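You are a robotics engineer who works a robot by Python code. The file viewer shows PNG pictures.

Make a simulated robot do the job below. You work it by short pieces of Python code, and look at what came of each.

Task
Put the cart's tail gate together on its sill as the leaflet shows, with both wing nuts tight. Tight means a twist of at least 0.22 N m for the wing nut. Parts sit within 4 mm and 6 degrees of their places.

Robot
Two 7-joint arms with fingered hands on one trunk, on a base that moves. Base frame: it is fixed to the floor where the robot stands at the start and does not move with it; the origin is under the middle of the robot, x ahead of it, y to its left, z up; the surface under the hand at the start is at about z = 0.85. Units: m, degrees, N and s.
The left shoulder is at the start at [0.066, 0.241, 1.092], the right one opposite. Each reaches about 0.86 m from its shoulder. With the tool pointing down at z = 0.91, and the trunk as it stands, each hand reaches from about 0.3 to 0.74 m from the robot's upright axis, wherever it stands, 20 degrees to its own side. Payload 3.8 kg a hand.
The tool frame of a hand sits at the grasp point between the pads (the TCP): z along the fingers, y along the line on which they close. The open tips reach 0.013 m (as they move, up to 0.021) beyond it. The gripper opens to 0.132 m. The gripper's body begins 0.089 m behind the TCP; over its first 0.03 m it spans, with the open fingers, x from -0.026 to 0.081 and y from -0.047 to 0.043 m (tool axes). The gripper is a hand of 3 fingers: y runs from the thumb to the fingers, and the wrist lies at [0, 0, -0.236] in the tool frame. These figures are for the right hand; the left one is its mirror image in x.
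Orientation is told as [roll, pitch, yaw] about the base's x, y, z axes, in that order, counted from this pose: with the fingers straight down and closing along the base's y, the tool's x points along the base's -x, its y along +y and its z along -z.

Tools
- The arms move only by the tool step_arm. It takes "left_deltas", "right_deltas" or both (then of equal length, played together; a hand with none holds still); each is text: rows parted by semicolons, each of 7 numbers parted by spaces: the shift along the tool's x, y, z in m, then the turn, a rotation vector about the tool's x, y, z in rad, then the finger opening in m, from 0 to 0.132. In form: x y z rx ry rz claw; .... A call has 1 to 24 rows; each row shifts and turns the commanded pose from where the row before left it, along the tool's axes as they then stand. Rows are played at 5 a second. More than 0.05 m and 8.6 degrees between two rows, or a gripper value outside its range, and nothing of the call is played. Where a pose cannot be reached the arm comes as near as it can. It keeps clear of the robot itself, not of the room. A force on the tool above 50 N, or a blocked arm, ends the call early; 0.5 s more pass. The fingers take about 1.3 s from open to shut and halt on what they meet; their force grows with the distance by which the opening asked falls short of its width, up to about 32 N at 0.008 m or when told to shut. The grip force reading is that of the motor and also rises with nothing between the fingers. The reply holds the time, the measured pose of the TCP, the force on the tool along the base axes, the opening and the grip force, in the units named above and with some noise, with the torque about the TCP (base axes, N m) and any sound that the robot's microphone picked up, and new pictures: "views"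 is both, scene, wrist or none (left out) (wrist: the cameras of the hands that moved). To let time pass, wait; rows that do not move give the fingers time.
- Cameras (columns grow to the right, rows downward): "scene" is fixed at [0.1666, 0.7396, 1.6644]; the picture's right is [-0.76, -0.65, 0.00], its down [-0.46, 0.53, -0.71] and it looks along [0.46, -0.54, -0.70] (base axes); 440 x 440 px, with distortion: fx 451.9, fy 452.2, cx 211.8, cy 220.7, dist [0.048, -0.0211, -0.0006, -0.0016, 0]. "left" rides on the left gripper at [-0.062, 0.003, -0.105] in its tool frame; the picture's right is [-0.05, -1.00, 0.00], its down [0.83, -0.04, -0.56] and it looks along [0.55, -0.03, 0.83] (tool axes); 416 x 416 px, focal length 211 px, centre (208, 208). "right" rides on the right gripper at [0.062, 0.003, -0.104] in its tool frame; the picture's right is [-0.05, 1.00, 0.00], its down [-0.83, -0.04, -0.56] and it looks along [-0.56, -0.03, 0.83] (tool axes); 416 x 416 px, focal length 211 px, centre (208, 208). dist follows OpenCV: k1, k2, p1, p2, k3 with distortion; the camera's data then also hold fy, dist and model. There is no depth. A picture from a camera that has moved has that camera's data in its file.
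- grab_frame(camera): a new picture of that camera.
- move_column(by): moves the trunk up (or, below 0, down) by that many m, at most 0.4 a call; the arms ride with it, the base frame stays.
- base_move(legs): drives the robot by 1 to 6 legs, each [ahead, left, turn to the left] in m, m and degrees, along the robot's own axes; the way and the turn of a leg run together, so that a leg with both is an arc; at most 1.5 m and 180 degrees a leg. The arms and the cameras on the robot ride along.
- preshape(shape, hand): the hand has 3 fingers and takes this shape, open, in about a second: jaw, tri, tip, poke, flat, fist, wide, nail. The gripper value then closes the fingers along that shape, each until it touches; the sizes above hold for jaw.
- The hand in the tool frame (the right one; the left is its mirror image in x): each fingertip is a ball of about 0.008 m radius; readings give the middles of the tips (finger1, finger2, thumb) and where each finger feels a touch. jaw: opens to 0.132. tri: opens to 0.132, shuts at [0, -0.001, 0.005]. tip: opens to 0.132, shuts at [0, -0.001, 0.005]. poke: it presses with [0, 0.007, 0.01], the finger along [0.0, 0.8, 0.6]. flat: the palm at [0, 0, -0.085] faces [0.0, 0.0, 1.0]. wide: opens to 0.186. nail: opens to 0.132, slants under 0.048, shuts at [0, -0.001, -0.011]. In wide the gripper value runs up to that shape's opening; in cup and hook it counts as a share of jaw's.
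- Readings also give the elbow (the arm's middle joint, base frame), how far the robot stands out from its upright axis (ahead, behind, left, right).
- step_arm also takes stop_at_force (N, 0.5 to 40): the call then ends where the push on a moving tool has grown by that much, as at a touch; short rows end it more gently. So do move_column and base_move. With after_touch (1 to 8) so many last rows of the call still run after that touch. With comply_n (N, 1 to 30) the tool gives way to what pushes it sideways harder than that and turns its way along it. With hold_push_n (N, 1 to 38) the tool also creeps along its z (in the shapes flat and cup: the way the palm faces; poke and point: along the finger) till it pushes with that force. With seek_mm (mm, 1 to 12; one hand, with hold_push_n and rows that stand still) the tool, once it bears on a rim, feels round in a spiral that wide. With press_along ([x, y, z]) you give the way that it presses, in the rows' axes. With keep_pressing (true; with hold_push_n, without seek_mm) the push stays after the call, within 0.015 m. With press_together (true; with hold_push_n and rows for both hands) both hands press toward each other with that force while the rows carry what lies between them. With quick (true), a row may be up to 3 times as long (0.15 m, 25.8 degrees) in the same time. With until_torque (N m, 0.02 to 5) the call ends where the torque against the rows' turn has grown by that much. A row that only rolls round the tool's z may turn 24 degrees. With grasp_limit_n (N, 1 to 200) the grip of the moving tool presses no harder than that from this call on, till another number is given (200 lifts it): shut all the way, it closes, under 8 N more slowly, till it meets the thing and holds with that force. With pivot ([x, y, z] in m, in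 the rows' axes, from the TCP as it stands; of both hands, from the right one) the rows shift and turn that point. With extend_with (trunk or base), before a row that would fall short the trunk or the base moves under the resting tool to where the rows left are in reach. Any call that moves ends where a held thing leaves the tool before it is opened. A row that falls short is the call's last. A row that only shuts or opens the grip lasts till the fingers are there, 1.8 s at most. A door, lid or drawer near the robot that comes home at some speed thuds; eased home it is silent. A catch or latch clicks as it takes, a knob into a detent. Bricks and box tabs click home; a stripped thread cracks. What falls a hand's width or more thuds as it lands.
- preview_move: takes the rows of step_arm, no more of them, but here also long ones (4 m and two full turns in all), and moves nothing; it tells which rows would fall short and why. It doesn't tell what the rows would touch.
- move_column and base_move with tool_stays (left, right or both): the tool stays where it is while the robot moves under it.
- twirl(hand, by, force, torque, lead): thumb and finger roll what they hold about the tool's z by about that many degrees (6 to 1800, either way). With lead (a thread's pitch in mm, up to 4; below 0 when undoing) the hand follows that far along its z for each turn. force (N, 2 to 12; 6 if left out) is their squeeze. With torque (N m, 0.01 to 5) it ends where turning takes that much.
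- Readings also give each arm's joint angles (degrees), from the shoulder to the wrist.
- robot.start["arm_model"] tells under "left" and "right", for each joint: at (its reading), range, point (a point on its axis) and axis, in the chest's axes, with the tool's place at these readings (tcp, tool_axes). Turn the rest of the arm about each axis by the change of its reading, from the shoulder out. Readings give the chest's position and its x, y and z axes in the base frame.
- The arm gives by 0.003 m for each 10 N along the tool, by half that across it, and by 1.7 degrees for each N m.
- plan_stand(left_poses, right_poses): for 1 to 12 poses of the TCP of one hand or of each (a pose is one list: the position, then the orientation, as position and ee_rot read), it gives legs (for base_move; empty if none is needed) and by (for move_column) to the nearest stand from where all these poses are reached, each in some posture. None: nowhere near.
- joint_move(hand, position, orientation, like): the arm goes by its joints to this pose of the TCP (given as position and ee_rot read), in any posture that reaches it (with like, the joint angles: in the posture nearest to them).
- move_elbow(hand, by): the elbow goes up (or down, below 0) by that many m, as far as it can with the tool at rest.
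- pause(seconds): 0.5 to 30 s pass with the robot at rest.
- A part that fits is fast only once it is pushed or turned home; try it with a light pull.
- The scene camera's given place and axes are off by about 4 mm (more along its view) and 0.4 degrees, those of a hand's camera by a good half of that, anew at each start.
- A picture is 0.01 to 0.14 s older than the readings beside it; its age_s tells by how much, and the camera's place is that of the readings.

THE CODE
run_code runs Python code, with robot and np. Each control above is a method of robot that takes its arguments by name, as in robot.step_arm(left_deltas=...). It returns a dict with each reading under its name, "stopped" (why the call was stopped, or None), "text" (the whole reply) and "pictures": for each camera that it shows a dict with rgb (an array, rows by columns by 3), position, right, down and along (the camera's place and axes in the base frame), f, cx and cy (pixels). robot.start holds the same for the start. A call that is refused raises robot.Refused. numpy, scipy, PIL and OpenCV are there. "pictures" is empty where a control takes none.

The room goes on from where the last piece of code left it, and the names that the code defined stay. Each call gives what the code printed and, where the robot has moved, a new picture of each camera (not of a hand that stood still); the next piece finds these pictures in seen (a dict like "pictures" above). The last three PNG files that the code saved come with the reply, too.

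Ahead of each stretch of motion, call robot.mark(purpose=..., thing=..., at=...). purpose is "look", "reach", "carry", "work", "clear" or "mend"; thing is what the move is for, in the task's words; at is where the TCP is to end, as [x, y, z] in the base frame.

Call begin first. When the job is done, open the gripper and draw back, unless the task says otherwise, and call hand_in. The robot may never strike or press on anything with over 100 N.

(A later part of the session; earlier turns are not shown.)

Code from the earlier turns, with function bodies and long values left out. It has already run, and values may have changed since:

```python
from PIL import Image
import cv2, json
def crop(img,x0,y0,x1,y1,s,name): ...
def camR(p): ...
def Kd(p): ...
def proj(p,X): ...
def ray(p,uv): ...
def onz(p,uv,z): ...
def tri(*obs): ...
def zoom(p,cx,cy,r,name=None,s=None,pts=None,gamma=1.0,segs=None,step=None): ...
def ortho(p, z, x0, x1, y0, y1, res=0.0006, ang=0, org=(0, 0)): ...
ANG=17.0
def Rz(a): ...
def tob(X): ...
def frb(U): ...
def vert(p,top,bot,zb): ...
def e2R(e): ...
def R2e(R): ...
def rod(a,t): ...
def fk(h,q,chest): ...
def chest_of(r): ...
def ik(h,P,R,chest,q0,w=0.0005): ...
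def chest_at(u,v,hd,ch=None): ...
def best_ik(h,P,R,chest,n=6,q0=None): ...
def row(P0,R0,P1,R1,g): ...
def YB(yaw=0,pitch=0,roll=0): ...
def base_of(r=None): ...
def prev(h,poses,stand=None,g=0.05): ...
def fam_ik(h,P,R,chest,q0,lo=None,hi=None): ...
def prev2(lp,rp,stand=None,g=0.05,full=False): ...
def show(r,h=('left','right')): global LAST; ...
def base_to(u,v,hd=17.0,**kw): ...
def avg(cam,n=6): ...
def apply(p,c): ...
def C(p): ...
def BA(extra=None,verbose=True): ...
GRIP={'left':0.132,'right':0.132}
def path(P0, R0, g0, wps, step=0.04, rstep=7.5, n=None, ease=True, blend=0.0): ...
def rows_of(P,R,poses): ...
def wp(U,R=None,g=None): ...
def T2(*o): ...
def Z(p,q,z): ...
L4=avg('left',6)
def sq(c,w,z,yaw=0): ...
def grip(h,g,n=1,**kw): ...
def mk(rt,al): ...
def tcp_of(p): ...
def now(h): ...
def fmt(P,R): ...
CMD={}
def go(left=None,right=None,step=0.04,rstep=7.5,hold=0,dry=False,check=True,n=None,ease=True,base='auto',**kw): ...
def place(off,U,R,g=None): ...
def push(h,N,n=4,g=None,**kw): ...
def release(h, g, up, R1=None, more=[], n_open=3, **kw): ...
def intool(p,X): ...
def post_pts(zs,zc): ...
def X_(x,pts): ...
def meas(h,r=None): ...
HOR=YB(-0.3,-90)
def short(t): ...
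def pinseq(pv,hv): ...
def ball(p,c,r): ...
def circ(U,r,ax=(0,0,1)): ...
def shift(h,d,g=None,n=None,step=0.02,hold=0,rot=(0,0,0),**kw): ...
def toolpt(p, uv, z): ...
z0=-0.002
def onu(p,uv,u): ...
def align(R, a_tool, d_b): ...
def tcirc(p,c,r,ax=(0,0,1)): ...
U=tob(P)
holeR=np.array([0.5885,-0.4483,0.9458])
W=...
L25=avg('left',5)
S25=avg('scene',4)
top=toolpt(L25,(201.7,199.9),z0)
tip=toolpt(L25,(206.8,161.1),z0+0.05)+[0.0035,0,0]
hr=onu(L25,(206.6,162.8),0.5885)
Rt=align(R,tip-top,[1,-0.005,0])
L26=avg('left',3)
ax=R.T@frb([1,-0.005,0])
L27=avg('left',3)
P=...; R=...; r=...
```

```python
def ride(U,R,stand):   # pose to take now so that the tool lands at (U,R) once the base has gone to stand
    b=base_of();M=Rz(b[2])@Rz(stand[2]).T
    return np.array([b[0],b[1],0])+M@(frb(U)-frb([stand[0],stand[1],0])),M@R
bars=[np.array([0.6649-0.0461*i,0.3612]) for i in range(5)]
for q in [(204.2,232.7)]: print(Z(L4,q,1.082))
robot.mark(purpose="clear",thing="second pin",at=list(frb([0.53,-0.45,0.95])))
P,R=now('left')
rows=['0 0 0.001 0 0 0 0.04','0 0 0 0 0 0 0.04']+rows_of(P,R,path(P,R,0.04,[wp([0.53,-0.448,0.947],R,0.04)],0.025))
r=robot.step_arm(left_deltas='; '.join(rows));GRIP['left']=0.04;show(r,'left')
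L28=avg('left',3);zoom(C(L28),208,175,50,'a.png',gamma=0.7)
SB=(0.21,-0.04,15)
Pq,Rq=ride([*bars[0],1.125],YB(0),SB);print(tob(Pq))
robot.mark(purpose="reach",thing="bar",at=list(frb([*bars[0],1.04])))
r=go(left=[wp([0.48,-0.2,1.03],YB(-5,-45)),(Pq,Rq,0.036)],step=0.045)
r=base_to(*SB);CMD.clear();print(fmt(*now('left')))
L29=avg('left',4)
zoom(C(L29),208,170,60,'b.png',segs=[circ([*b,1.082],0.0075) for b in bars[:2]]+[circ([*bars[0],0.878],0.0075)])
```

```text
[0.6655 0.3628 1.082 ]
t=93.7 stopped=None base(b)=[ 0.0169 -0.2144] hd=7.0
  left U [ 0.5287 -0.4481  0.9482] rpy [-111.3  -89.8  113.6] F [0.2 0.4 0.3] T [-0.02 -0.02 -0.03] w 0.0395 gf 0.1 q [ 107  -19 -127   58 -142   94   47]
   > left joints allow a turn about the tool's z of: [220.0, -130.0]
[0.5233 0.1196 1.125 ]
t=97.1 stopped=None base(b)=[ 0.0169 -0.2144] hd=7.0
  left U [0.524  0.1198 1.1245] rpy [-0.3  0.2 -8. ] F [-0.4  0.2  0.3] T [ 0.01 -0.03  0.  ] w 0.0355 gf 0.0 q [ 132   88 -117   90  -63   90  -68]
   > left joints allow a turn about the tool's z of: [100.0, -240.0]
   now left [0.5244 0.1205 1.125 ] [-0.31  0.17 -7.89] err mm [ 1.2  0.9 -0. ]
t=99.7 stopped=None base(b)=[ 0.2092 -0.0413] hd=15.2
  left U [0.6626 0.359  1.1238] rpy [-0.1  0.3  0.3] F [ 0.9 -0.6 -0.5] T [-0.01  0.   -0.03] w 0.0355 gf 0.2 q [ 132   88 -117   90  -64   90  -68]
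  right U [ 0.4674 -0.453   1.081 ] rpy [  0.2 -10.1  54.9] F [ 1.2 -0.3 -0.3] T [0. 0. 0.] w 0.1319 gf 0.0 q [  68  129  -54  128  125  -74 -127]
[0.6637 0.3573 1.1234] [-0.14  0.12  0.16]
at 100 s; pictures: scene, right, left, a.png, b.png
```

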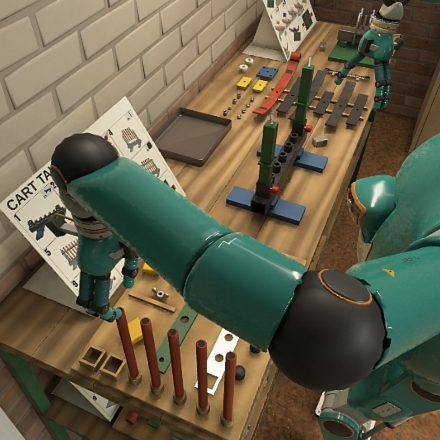

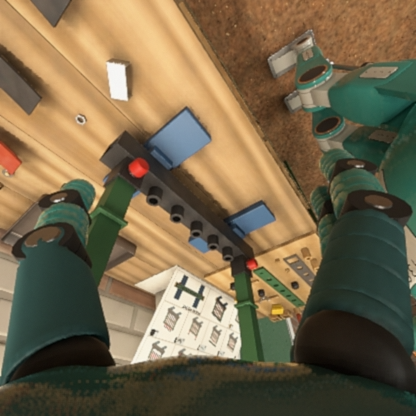

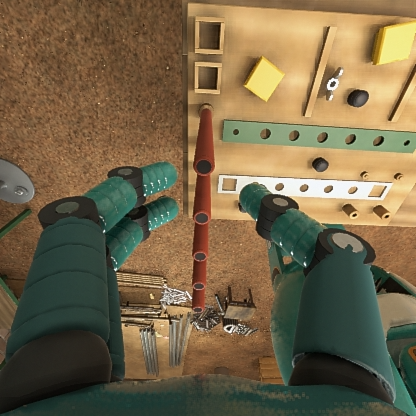

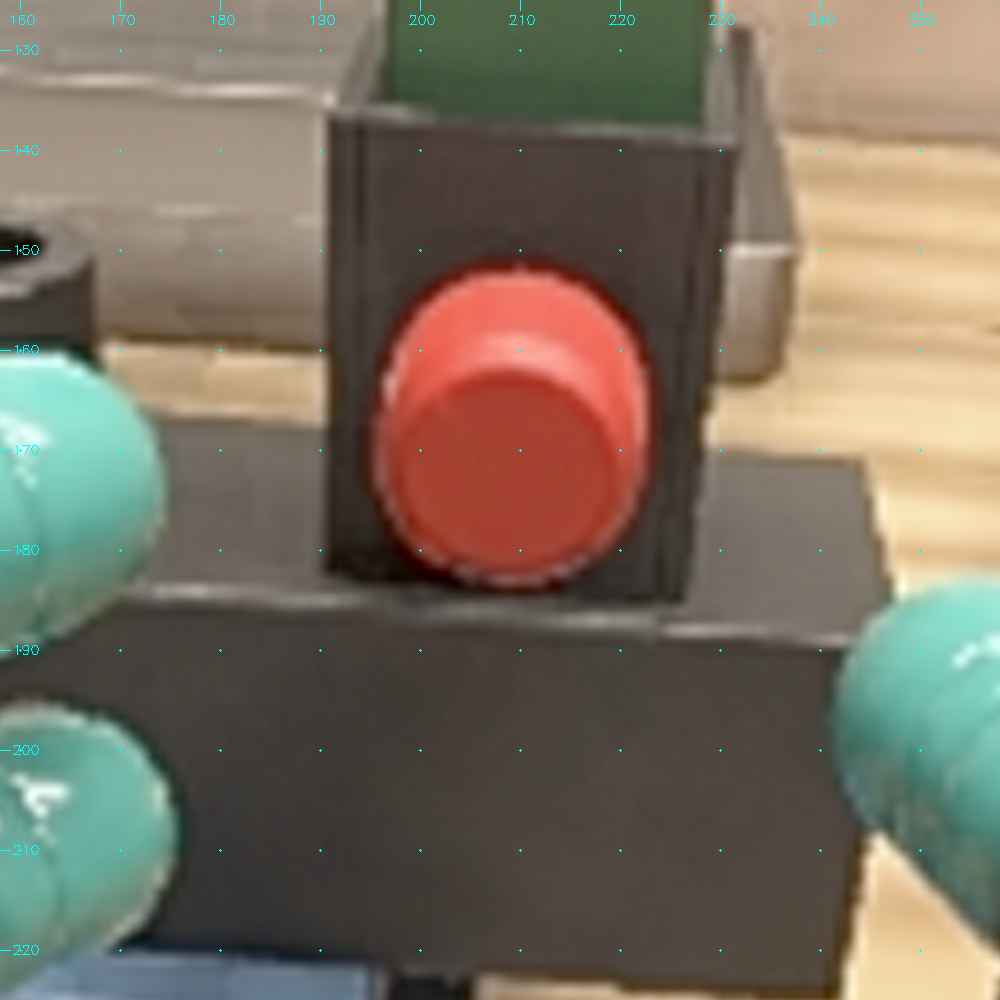

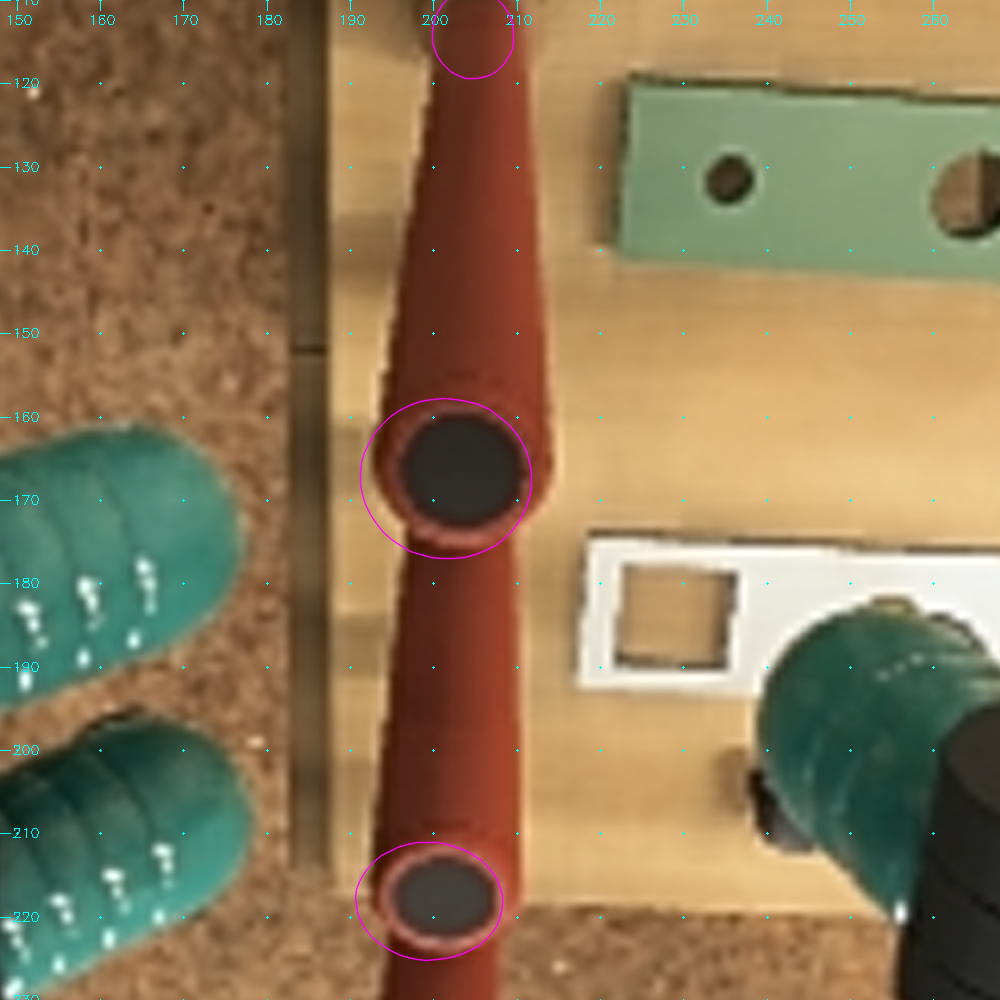

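```python
from scipy import ndimage as ndi
def dark_disc(p,q,r):
    s=6;n=int(2*r*s);M=np.array([[s,0,-(q[0]-r)*s],[0,s,-(q[1]-r)*s]],float)
    c=cv2.warpAffine(p['rgb'],M,(n,n),flags=cv2.INTER_LINEAR).astype(float)
    m=((c[...,0]-c[...,1])<0.22*c[...,0]+4)&(c[...,0]<125)&(np.abs(c[...,1]-c[...,2])<18)
    m=ndi.binary_opening(m,iterations=4);lab,k=ndi.label(m)
    cs=ndi.center_of_mass(m,lab,range(1,k+1));ar=ndi.sum(m,lab,range(1,k+1))
    i=int(np.argmin([np.hypot(a-n/2,b-n/2)+(1e3 if A<40*s*s else 0) for (a,b),A in zip(cs,ar)]))
    return np.array([cs[i][1]/s+q[0]-r,cs[i][0]/s+q[1]-r]),2*np.sqrt(ar[i]/np.pi)/s
def bar_top(p,b,z=1.082):
    q,d=dark_disc(p,proj(C(p),frb([*b,z]))[0],22);X=Z(p,q,z);print('   top px',q.round(1),'d %.1f'%d,X,intool(p,X));return intool(p,X)
t=bar_top(L29,bars[0])
AIM=np.array([0.001,0.002,-0.04])
r=shift('left',t-AIM,0.032,step=0.025)
L30=avg('left',3);t=bar_top(L30,bars[0])
zoom(C(L30),208,220,70,'a.png',segs=[tcirc(L30,[AIM[0],AIM[1],t[2]],0.0055),tcirc(L30,[AIM[0],AIM[1],0.005],0.008)])
```

```text
top px [203.4 166.5] d 12.0 [0.6659 0.3599 1.082 ] [-0.0023  0.0027  0.0414]
t=101.0 stopped=None base(b)=[ 0.2094 -0.0412] hd=15.2
  left U [0.6668 0.3612 1.0409] rpy [-0.1  0.3  0.3] F [-0.5 -0.2  0.4] T [0.   0.01 0.  ] w 0.0321 gf 0.0 q [ 122   88 -118   95  -67   78  -66]
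   > left joints allow a turn about the tool's z of: [100.0, -240.0]
   now [0.6665 0.3613 1.0421] [-0.03  0.19  0.17]
   top px [202.  253.7] d 21.1 [0.6641 0.3628 1.082 ] [ 0.0026  0.0015 -0.0399]
at 101 s; pictures: scene, left, a.png
```

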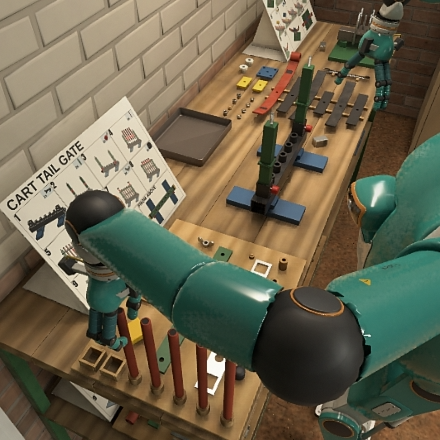

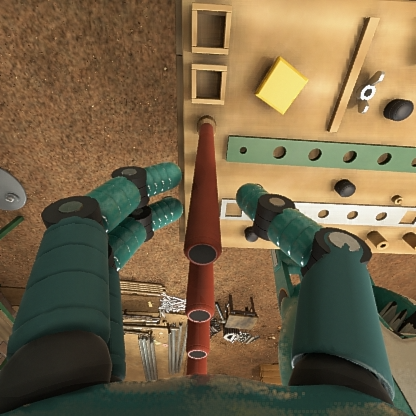

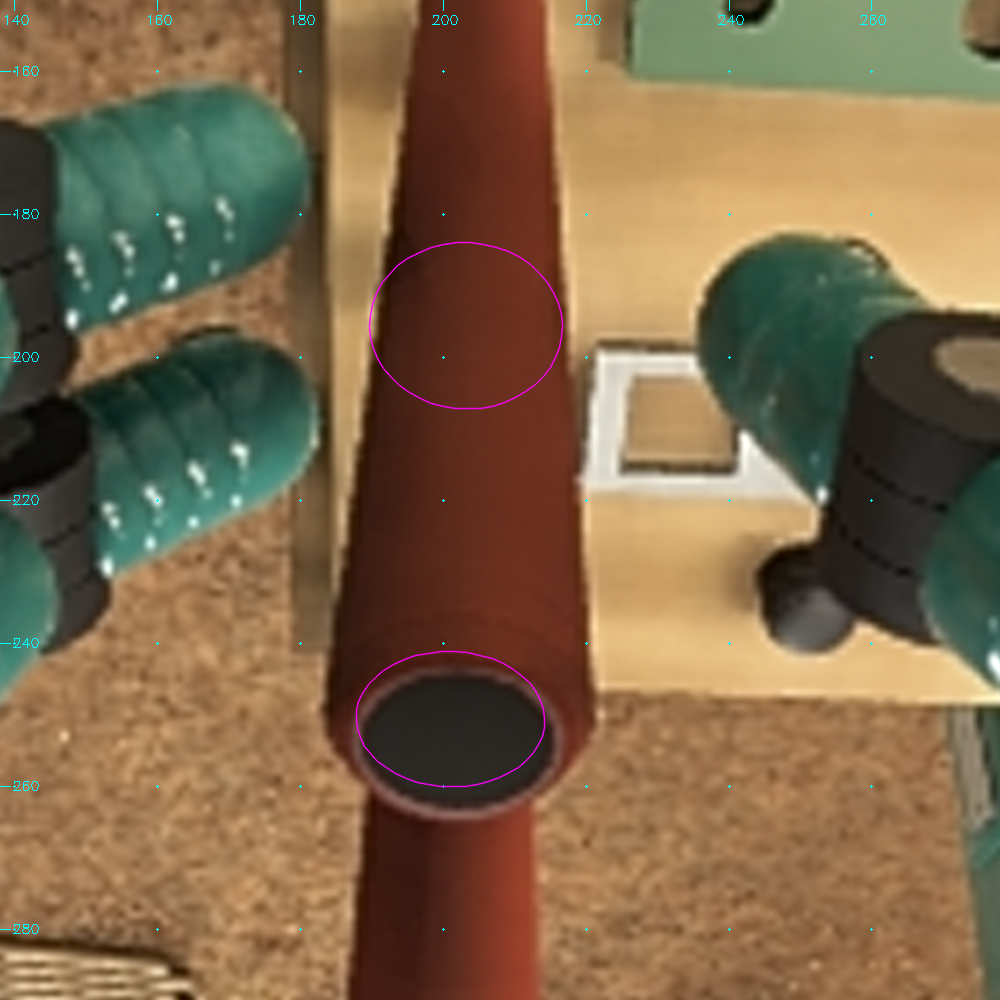

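```python
r=robot.step_arm(left_deltas='0.0005 -0.0003 0 0 0 0 0.02; 0 0 0 0 0 0 0',grasp_limit_n=18);GRIP['left']=0;show(r,'left');print(r['left_fingertips'])
assert len(r['left_touch'])>=3
zg=now('left')[0][2];L31=avg('left',3)
robot.mark(purpose="carry",thing="bar",at=list(frb([0.6056,-0.256,1.105])))
r=shift('left',[0,0,-0.04],step=0.0135);print(r['left_fingertips'])
L32=avg('left',4);S32=avg('scene',4)
zoom(C(L32),205,190,90,'a.png')
zoom(C(S32),130,350,45,'b.png',gamma=0.7)
```

```text
t=103.0 stopped=None base(b)=[ 0.2093 -0.0412] hd=15.2
  left U [0.6669 0.3603 1.0425] rpy [-0.1  0.3  0.3] F [-0.2 -0.4  0.6] T [ 0.01 -0.02  0.02] w 0.0051 gf 13.1 q [ 123   89 -118   95  -67   78  -66]
   > left_touch: [[-0.0075, 0.0096, 0.0051], [0.0068, 0.0074, 0.0052], [-0.0008, -0.0041, 0.0039]]
   > left joints allow a turn about the tool's z of: [100.0, -240.0]
[[-0.0118, 0.0124, 0.0047], [0.0125, 0.0087, 0.0046], [-0.0008, -0.0102, 0.004]]
t=104.0 stopped=None base(b)=[ 0.2094 -0.0412] hd=15.2
  left U [0.6657 0.3589 1.0831] rpy [-0.1  0.2  0.3] F [-0.2  0.2 -0.5] T [-0.02 -0.01  0.  ] w 0.005 gf 18.2 q [ 126   88 -117   93  -65   84  -67]
   > left_touch: [[-0.0068, 0.0078, 0.0052], [0.0066, 0.0076, 0.0035], [-0.0014, -0.0042, 0.0039]]
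   > left joints allow a turn about the tool's z of: [100.0, -240.0]
   now [0.6661 0.3589 1.0832] [-0.09  0.03  0.16]
[[-0.0118, 0.0124, 0.0047], [0.0119, 0.0088, 0.0042], [-0.0008, -0.0102, 0.004]]
at 104 s; pictures: scene, left, a.png, b.png
```

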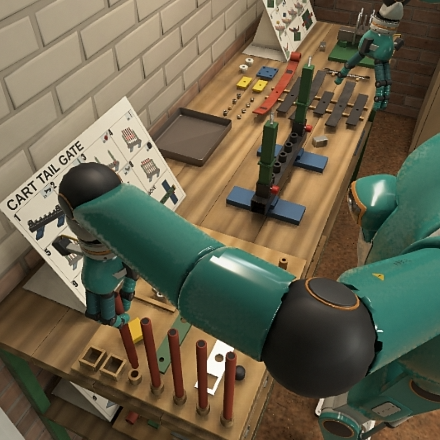

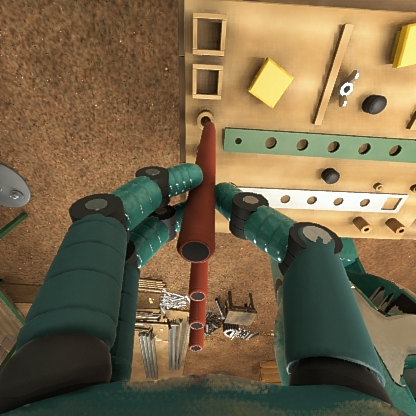

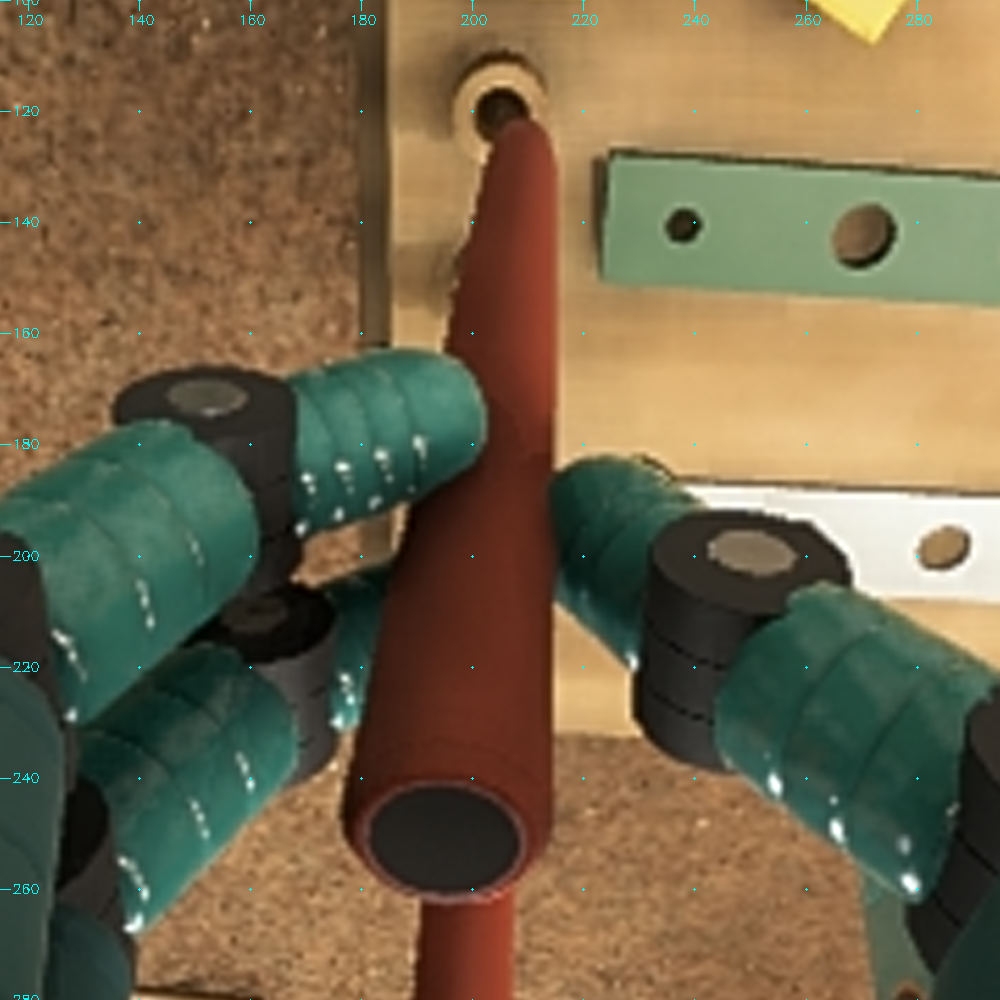

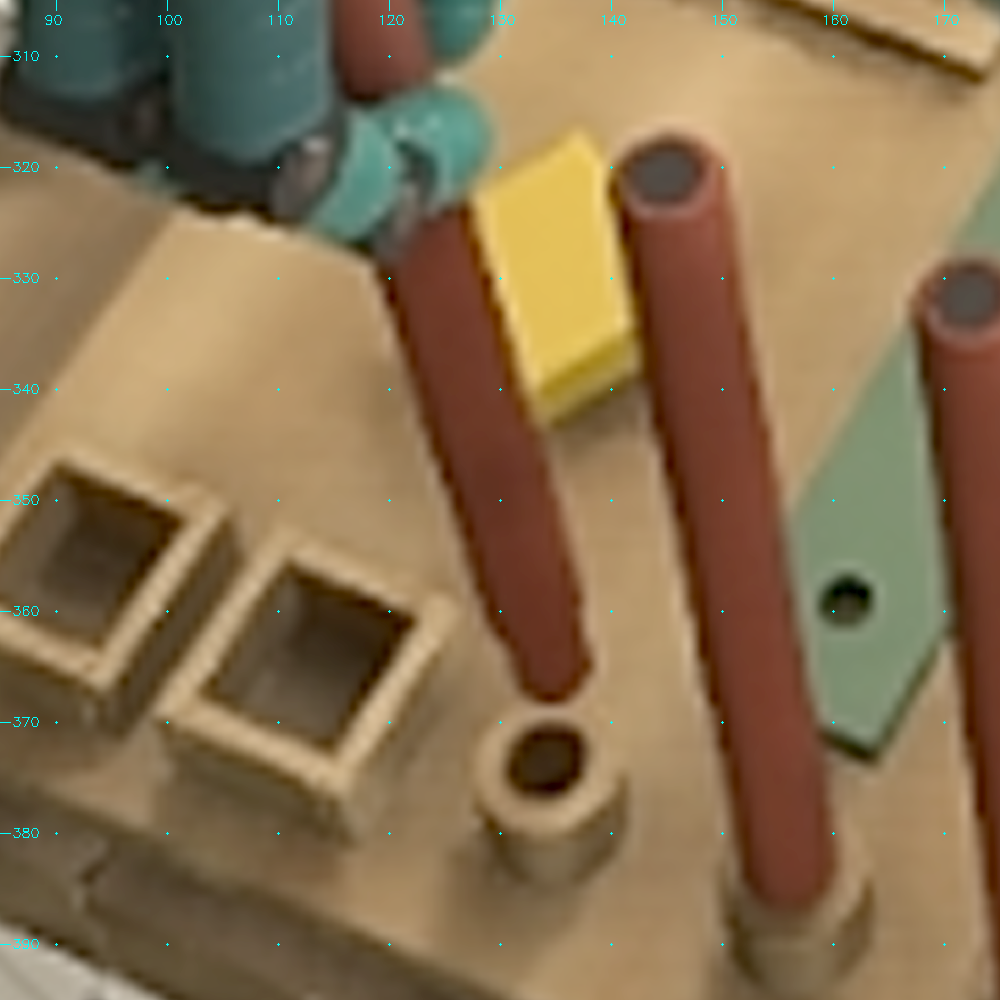

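```python
BL=0.221
def redness(p):
    c=p['rgb'].astype(float);return (c[...,0]-c[...,1])/(c[...,0]+c[...,1]+10)
def held_bar(p,verbose=True):
    P,R=tcp_of(p);pc=C(p)
    q,d=dark_disc(p,proj(pc,P+R@np.array([0.001,0.002,-0.04]))[0],30)
    # depth of the top from the disc's area (diameter 0.0112)
    best=None
    for z in np.arange(-0.055,-0.025,0.0002):
        t=toolpt(p,q,z);c=proj(pc,tcirc(p,t,0.0056));A=0.5*abs(np.sum(c[:-1,0]*c[1:,1]-c[1:,0]*c[:-1,1]));e=abs(2*np.sqrt(A/np.pi)-d)
        if best is None or e<best[0]: best=(e,t)
    top=best[1]
    rd=cv2.resize(redness(p),None,fx=8,fy=8,interpolation=cv2.INTER_CUBIC);m=rd>0.25
    lab,k=ndi.label(m[:int(160*8)]);row=lab[int(152*8)];ids=[i for i in np.unique(row[int(185*8):int(232*8)]) if i]
    i=min(ids,key=lambda i:abs(np.where(row==i)[0].mean()/8-208));mm=lab==i
    ys=np.where(mm.any(1))[0];y0=ys[0];yy=np.arange(y0+6*8,int(155*8),4)
    xc=[np.where(mm[y])[0].mean() for y in yy];pf_=np.polyfit(yy,xc,1)
    qt=(np.array([np.polyval(pf_,y0+4*8),y0])+0.5)/8-0.5
    tip=toolpt(p,qt,top[2]+BL-0.001)+[0.0055,0,0]
    if verbose: print('   bar top',top,'tip px',qt.round(1),'tip',tip,'lean',np.degrees((tip-top)[:2]/BL).round(2))
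    return top,tip
top,tip=held_bar(L32);held_bar(L31)
X,e=T2((L32,(208.8,125)),(S32,(134.8,365.6)));print(intool(L32,X),e)
cups=[np.array([0.6057-0.00022*i,-0.2081-0.0479*i]) for i in range(5)]
Rt=align(YB(-60),tip-top,[0,0,-1]);print(R2e(Rz(-ANG)@Rt))
W=[wp([0.668,0.30,1.11],YB(-5)),wp([0.675,0.0,1.15],YB(-30)),wp([0.67,-0.17,1.15],YB(-48)),place(tip,[*cups[1],0.958],Rt)]
pl=go(left=W,step=0.045,dry=True)
```

```text
bar top [ 0.005   0.0047 -0.0362] tip px [209.6 116.3] tip [-0.0049 -0.0022  0.1838] lean [-2.57 -1.79]
   bar top [ 0.0064  0.0034 -0.0354] tip px [206.2 122.3] tip [0.0027 0.0018 0.1846] lean [-0.96 -0.42]
[ 0.0003 -0.0018  0.184 ] [array([0.1, 0.1]), array([-0.1,  0. ])]
[  1.7926   2.5746 -59.9597]
16 rows; preview: every row is in reach
at 104 s; pictures: scene
```

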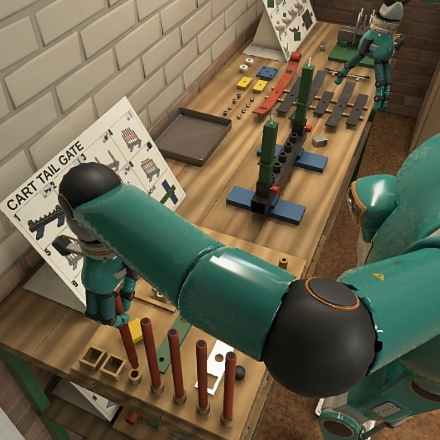

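```python
def bar_toptool(p,zt):
    P,R=tcp_of(p);q,d=dark_disc(p,proj(C(p),P+R@np.array([0.001,0.002,zt]))[0],30);return toolpt(p,q,zt)
ztop=zg-1.0835;top=bar_toptool(L32,ztop);tip=np.array([0.0003,-0.0018,0.182]);print(top)
Rt=align(YB(-60),tip-top,[0,0,-1]);print(R2e(Rz(-ANG)@Rt))
W=[wp([0.668,0.30,1.11],YB(-5)),wp([0.675,0.0,1.15],YB(-30)),wp([0.67,-0.17,1.15],YB(-48)),place(tip,[*cups[1],0.957],Rt)]
r=go(left=W,step=0.045);print(r['left_fingertips'])
L33=avg('left',5);R33=avg('right',5)
def cupviews(L,R_,c):
    q=proj(C(L),frb([*c,0.9465]))[0];a=zoom(C(L),round(q[0]),round(q[1])+3,20,s=17.5,gamma=0.7)
    q=proj(C(R_),frb([*c,0.955]))[0];b=zoom(C(R_),round(q[0]),round(q[1]),20,s=17.5,gamma=0.7)
    Image.fromarray(np.hstack([a,b])).save('a.png')
cupviews(L33,R33,cups[1]);print(bar_toptool(L33,ztop))
```

```text
[ 0.0009  0.0046 -0.0402]
[  1.6406   0.1632 -59.9977]
t=107.9 stopped=None base(b)=[ 0.2094 -0.0412] hd=15.2
  left U [ 0.6035 -0.2594  1.1379] rpy [  1.5   0.3 -59.8] F [-0.4  0.8 -0.4] T [ 0.02 -0.01  0.01] w 0.0042 gf 17.6 q [135   1 -91  42 -51  93 -81]
   > left_touch: [[-0.0087, 0.0107, 0.0044], [0.0062, 0.0061, 0.0039], [-0.0008, -0.0036, 0.004]]
   > left joints allow a turn about the tool's z of: [90.0, -270.0]
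   now left [ 0.6031 -0.2593  1.1382] [  1.65   0.19 -59.79] err mm [ 0.2 -0.9 -0.8]
[[-0.0118, 0.0124, 0.0047], [0.0122, 0.0073, 0.0041], [0.0002, -0.0098, 0.0029]]
[ 0.      0.0066 -0.0402]
at 108 s; pictures: scene, left, a.png
```

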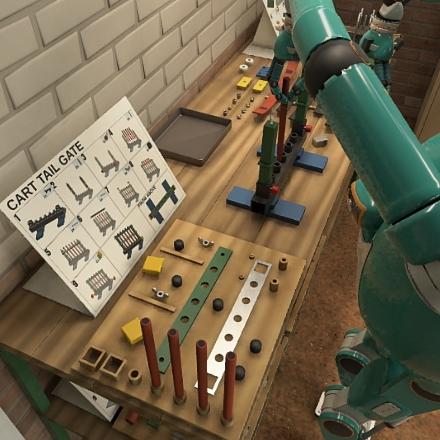

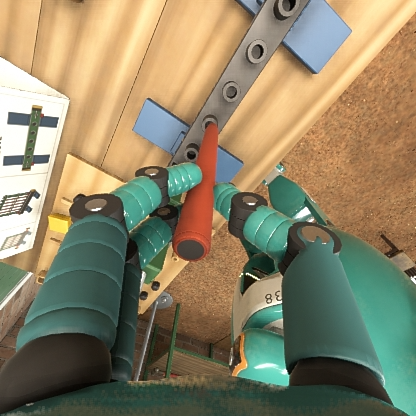

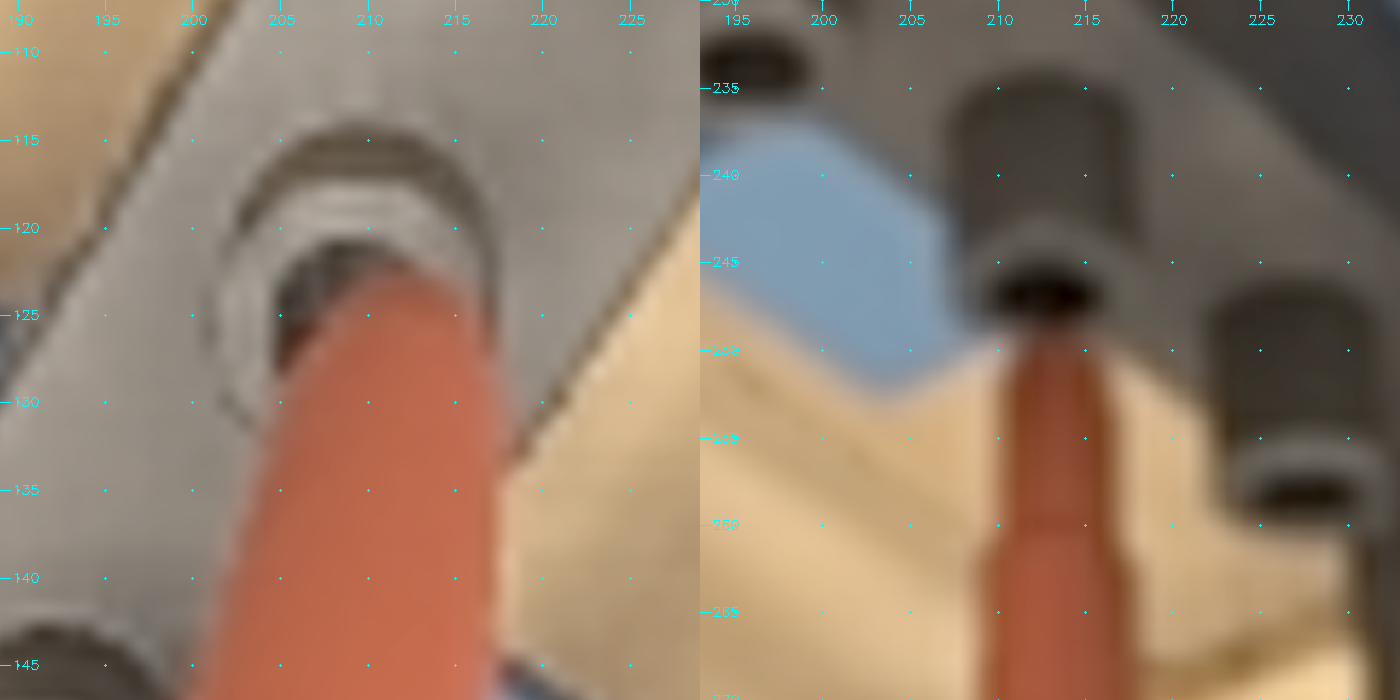

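```python
def insert_bar(L,tip_px,cup_px,ztop,ztip):
    global tip,top
    top=bar_toptool(L,ztop);tip=toolpt(L,tip_px,ztip-0.002)+[0.0056,0,0.002]
    c=Z(L,cup_px,0.9465);print('top',top,'tip',tip,'cup',c,intool(L,c))
    P,R=tcp_of(L);Rt=align(R,tip-top,[0,0,-1]);print('rpy',R2e(Rz(-ANG)@Rt))
    r=go(left=[place(tip,[c[0],c[1],0.949],Rt),place(tip,[c[0],c[1],0.919],Rt)],step=0.004,rstep=1.0,stop_at_force=4)
    P,R=now('left');print('tip',tob(P+R@tip),r['left_fingertips']);return r
r=insert_bar(L33,(212.3,122.2),(209.2,125.5),ztop,0.182)
L34=avg('left',3);R34=avg('right',3);cupviews(L34,R34,cups[1])
```

```text
top [ 0.      0.0066 -0.0402] tip [ 0.0013 -0.0059  0.182 ] cup [ 0.6043 -0.255   0.9465] [ 0.0025 -0.0024  0.1917]
rpy [  3.206   -0.3294 -59.7928]
   cmd-now left [-0.2  0.9  0.8] [-0.03 -0.   -0.21]
t=110.7 stopped=stopped in row 11 (left hand): the force on the tool changed by as much as was asked; the commanded pose now lies on the row's line, as far along as the tool got base(b)=[ 0.2094 -0.0412] hd=15.2
  left U [ 0.5982 -0.2566  1.1052] rpy [  3.1  -0.4 -59.9] F [ 0.1 -0.3  0.9] T [ 0.   -0.03  0.  ] w 0.0048 gf 17.9 q [135   4 -95  52 -51  86 -77]
   > left_touch: [[-0.0078, 0.0086, 0.0053], [0.0066, 0.0062, 0.0044], [-0.0003, -0.0033, 0.0042]]
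   > left joints allow a turn about the tool's z of: [100.0, -270.0]
   > stopped in row 11 (left hand): the force on the tool changed by as much as was asked; the commanded pose now lies on the row's line, as far along as the tool got
   now left [ 0.6002 -0.2563  1.1056] [  3.02  -0.57 -59.92] err mm [-0.5  1.1  4.5]
tip [ 0.6036 -0.2549  0.9235] [[-0.0118, 0.0124, 0.0047], [0.0122, 0.0073, 0.0041], [0.0002, -0.0098, 0.0029]]
at 111 s; pictures: scene, left, a.png
```

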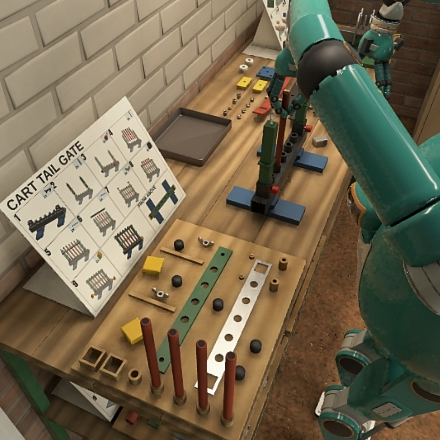

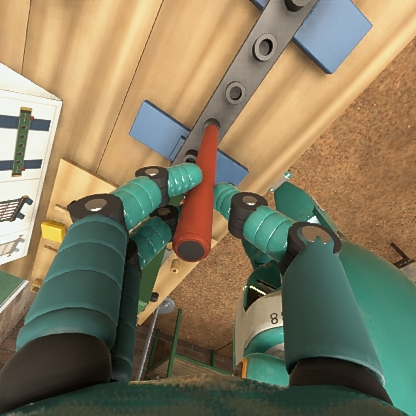

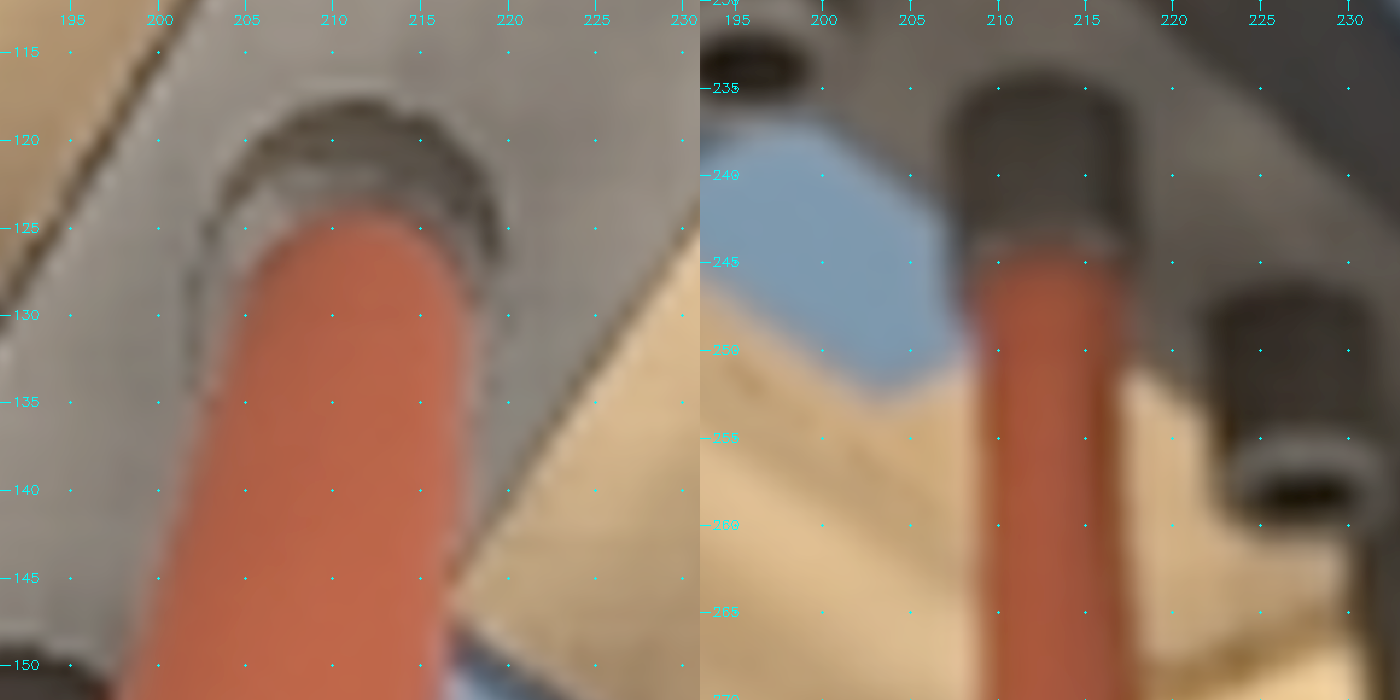

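```python
robot.mark(purpose="work",thing="bar",at=list(tob(now('left')[0])@Rz(ANG).T))
def down_axis(h): return [float(a) for a in now(h)[1].T@np.array([0,0,-1.])]
z0_=now('left')[0][2]
r=push('left',10,4,press_along=down_axis('left'))
print('sank',z0_-now('left')[0][2],bar_toptool(avg('left',2),ztop))
def leave(more,g=0.045,up=1.176,side=0.035):
    P,R=now('left');x=tob(R[:,0]);U=tob(P)
    W=[wp([U[0]+x[0]*side*0.35,U[1]+x[1]*side*0.35,U[2]+0.035],R,g),wp([U[0]+x[0]*side,U[1]+x[1]*side,up],R,g)]+more
    rows=['0 0 0 0 0 0 %.3f'%g]*2+rows_of(P,R,path(P,R,g,W,0.045))
    t=robot.preview_move(left_deltas='; '.join(rows))['text']
    if 'fall short' in t: print(t);raise RuntimeError('not moved')
    r=robot.step_arm(left_deltas='; '.join(rows));GRIP['left']=W[-1][2];CMD.clear();show(r,'left');return r
robot.mark(purpose="reach",thing="second bar",at=list(frb([*bars[1],1.04])))
r=leave([wp([0.59,0.05,1.17],YB(-25),0.04),wp([*bars[1],1.12],YB(0),0.034)])
L35=avg('left',3);t=bar_top(L35,bars[1],1.0835)
```

```text
t=111.8 stopped=None base(b)=[ 0.2093 -0.0412] hd=15.2
  left U [ 0.6004 -0.2567  1.1045] rpy [  3.1  -0.6 -59.8] F [-0.1  0.8  8.5] T [ 0.02  0.02 -0.01] w 0.0052 gf 18.1 q [135   4 -95  52 -51  85 -77]
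   > left_mean force: [0.18, 0.23, 6.71]
   > left_touch: [[-0.008, 0.0093, 0.0052], [0.0063, 0.0063, 0.0037], [-0.0013, -0.0025, 0.0037]]
   > right_mean force: [0.12, 0.06, -0.07]
   > left joints allow a turn about the tool's z of: [100.0, -270.0]
   now [ 0.6005 -0.2581  1.1048] [  3.13  -0.7  -59.72]
sank 0.0008324745173153847 [ 0.0011  0.0065 -0.0402]
t=117.2 stopped=None base(b)=[ 0.2093 -0.0412] hd=15.2
  left U [0.6213 0.3651 1.1183] rpy [ 0.   0.3 -0.1] F [ 0.  -0.3 -0.9] T [ 0.02 -0.01  0.02] w 0.0352 gf 0.1 q [ 132   96 -113  100  -66   92  -64]
   > left joints allow a turn about the tool's z of: [110.0, -240.0]
   top px [211.  174.3] d 12.0 [0.6189 0.3606 1.0835] [ 0.0009 -0.0029  0.0356]
at 117 s; pictures: scene, left
```

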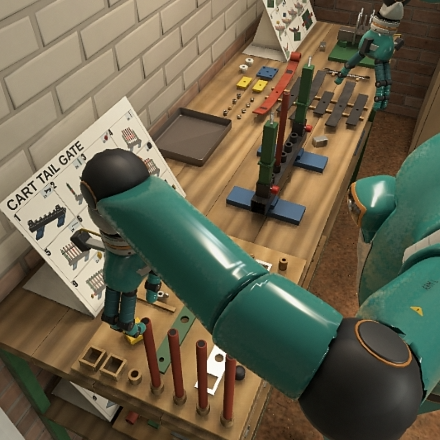

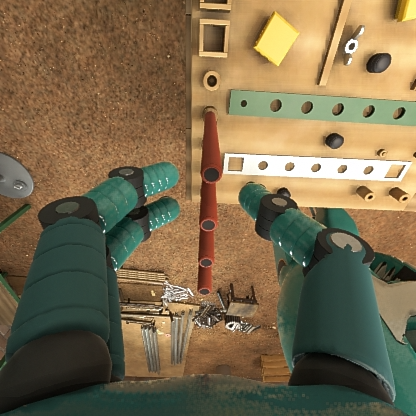

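```python
def grab_bar(t,b):
    global zg,ztop
    r=shift('left',t-AIM,0.03,step=0.025)
    p=avg('left',2);t=bar_top(p,b,1.0835);d=np.clip(t-AIM,-0.003,0.003)
    r=robot.step_arm(left_deltas='%.4f %.4f 0 0 0 0 0.018; 0 0 0 0 0 0 0'%(d[0]*0.7,d[1]*0.7),grasp_limit_n=12);GRIP['left']=0;show(r,'left');print(r['left_fingertips'])
    assert len(r['left_touch'])>=3
    ztop=-0.040
AIM=np.array([0.0015,0.002,-0.04])
grab_bar(t,bars[1])
robot.mark(purpose="carry",thing="second bar",at=list(frb([*cups[0],1.105])))
P,R=now('left');U=tob(P);tip=np.array([0.0005,-0.002,0.182])
Rt=align(YB(-70),np.array([0,-0.006,0.222]),[0,0,-1])
W=[wp([U[0],U[1],1.078],R),wp([U[0]+0.005,0.30,1.11],YB(-5)),wp([0.67,0.0,1.15],YB(-35)),wp([0.668,-0.165,1.145],YB(-62)),wp([0.645,-0.208,1.142],Rt),place(tip,[*cups[0],0.957],Rt)]
r=go(left=W,step=0.04);print(r['left_fingertips'])
L36=avg('left',5);R36=avg('right',5);cupviews(L36,R36,cups[0]);print(bar_toptool(L36,ztop))
```

```text
t=118.4 stopped=None base(b)=[ 0.2094 -0.0412] hd=15.2
  left U [0.6216 0.361  1.0435] rpy [ 0.1  0.4 -0.1] F [ 1.2 -0.5  0. ] T [ 0.05 -0.01  0.02] w 0.0301 gf 0.0 q [ 128   96 -120  105  -70   80  -63]
   > left joints allow a turn about the tool's z of: [110.0, -230.0]
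   now [0.6216 0.361  1.0431] [ 0.22  0.34 -0.11]
   top px [203.2 254.9] d 20.4 [0.6191 0.3619 1.0835] [ 0.0027  0.001  -0.0404]
t=119.9 stopped=None base(b)=[ 0.2094 -0.0412] hd=15.2
  left U [0.6206 0.3608 1.0423] rpy [ 0.1  0.3 -0.1] F [1.2 1.  0.3] T [0.02 0.08 0.  ] w 0.0066 gf 11.8 q [ 128   96 -120  106  -70   80  -62]
   > left_touch: [[-0.0072, 0.0068, 0.0052], [0.0076, 0.006, 0.0061], [-0.0012, -0.0051, 0.0036]]
   > left joints allow a turn about the tool's z of: [110.0, -230.0]
[[-0.0116, 0.0092, 0.0052], [0.0119, 0.0095, 0.0054], [0.0001, -0.0118, 0.004]]
t=124.0 stopped=None base(b)=[ 0.2094 -0.0411] hd=15.2
  left U [ 0.6021 -0.2137  1.1403] rpy [  1.9   0.1 -70.2] F [ 0.6  0.6 -0.9] T [ 0.    0.01 -0.01] w 0.0066 gf 11.6 q [135  13 -92  62 -51  87 -86]
   > left_touch: [[-0.0068, 0.0066, 0.0051], [0.0071, 0.0061, 0.0049], [-0.0013, -0.0058, 0.0046]]
   > left joints allow a turn about the tool's z of: [90.0, -290.0]
   now left [ 0.6019 -0.2135  1.14  ] [  2.01   0.03 -70.14] err mm [-1.2 -3.9  1. ]
[[-0.0119, 0.0109, 0.0052], [0.0119, 0.0095, 0.0054], [-0.0002, -0.0112, 0.0026]]
[ 0.0013  0.0038 -0.04  ]
at 124 s; pictures: scene, left, a.png
```

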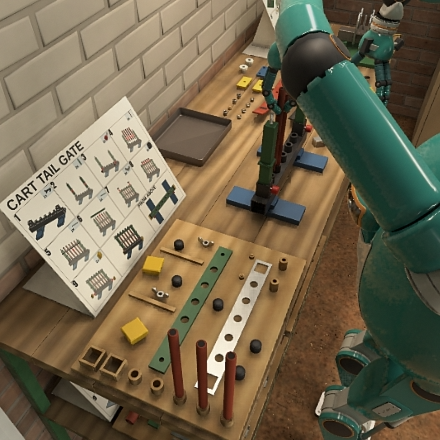

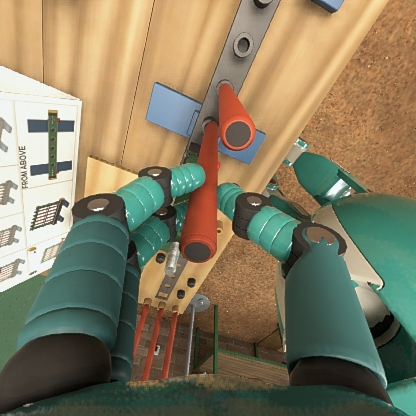

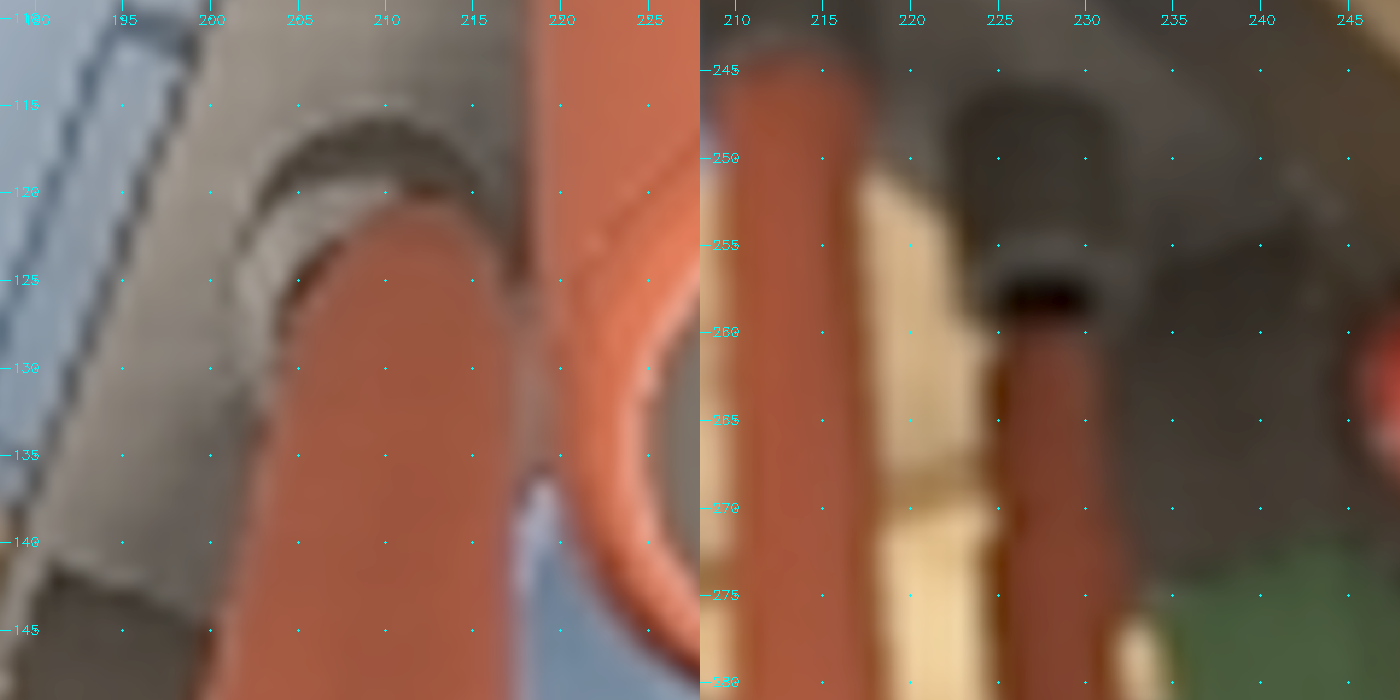

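```python
r=insert_bar(L36,(211.8,120.3),(209.2,127.1),ztop,0.182)
L37=avg('left',3);R37=avg('right',3);cupviews(L37,R37,cups[0])
```

```text
top [ 0.0013  0.0038 -0.04  ] tip [-0.0009 -0.0051  0.182 ] cup [ 0.6042 -0.2073  0.9465] [ 0.005  -0.0025  0.1935]
rpy [  2.2885   0.5642 -70.1388]
   cmd-now left [ 1.2  3.9 -1. ] [-0.18  0.42  0.14]
t=125.7 stopped=stopped in row 6 (left hand): the force on the tool changed by as much as was asked; the commanded pose now lies on the row's line, as far along as the tool got base(b)=[ 0.2094 -0.0412] hd=15.2
  left U [ 0.6014 -0.2079  1.1275] rpy [  1.9   0.5 -70.1] F [-0.2 -0.2  0.1] T [ 0.01 -0.02  0.01] w 0.0069 gf 12.0 q [134  14 -92  64 -52  86 -85]
   > left_touch: [[-0.0069, 0.0068, 0.0043], [0.0069, 0.0059, 0.0055], [-0.0006, -0.005, 0.0027]]
   > left joints allow a turn about the tool's z of: [90.0, -290.0]
   > stopped in row 6 (left hand): the force on the tool changed by as much as was asked; the commanded pose now lies on the row's line, as far along as the tool got
   now left [ 0.6003 -0.2081  1.1286] [  1.8    0.64 -70.28] err mm [-2.1  0.7 27.5]
tip [ 0.6005 -0.2069  0.9465] [[-0.0119, 0.0109, 0.0052], [0.0119, 0.0095, 0.0054], [-0.0002, -0.0112, 0.0026]]
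at 126 s; pictures: scene, left, a.png
```

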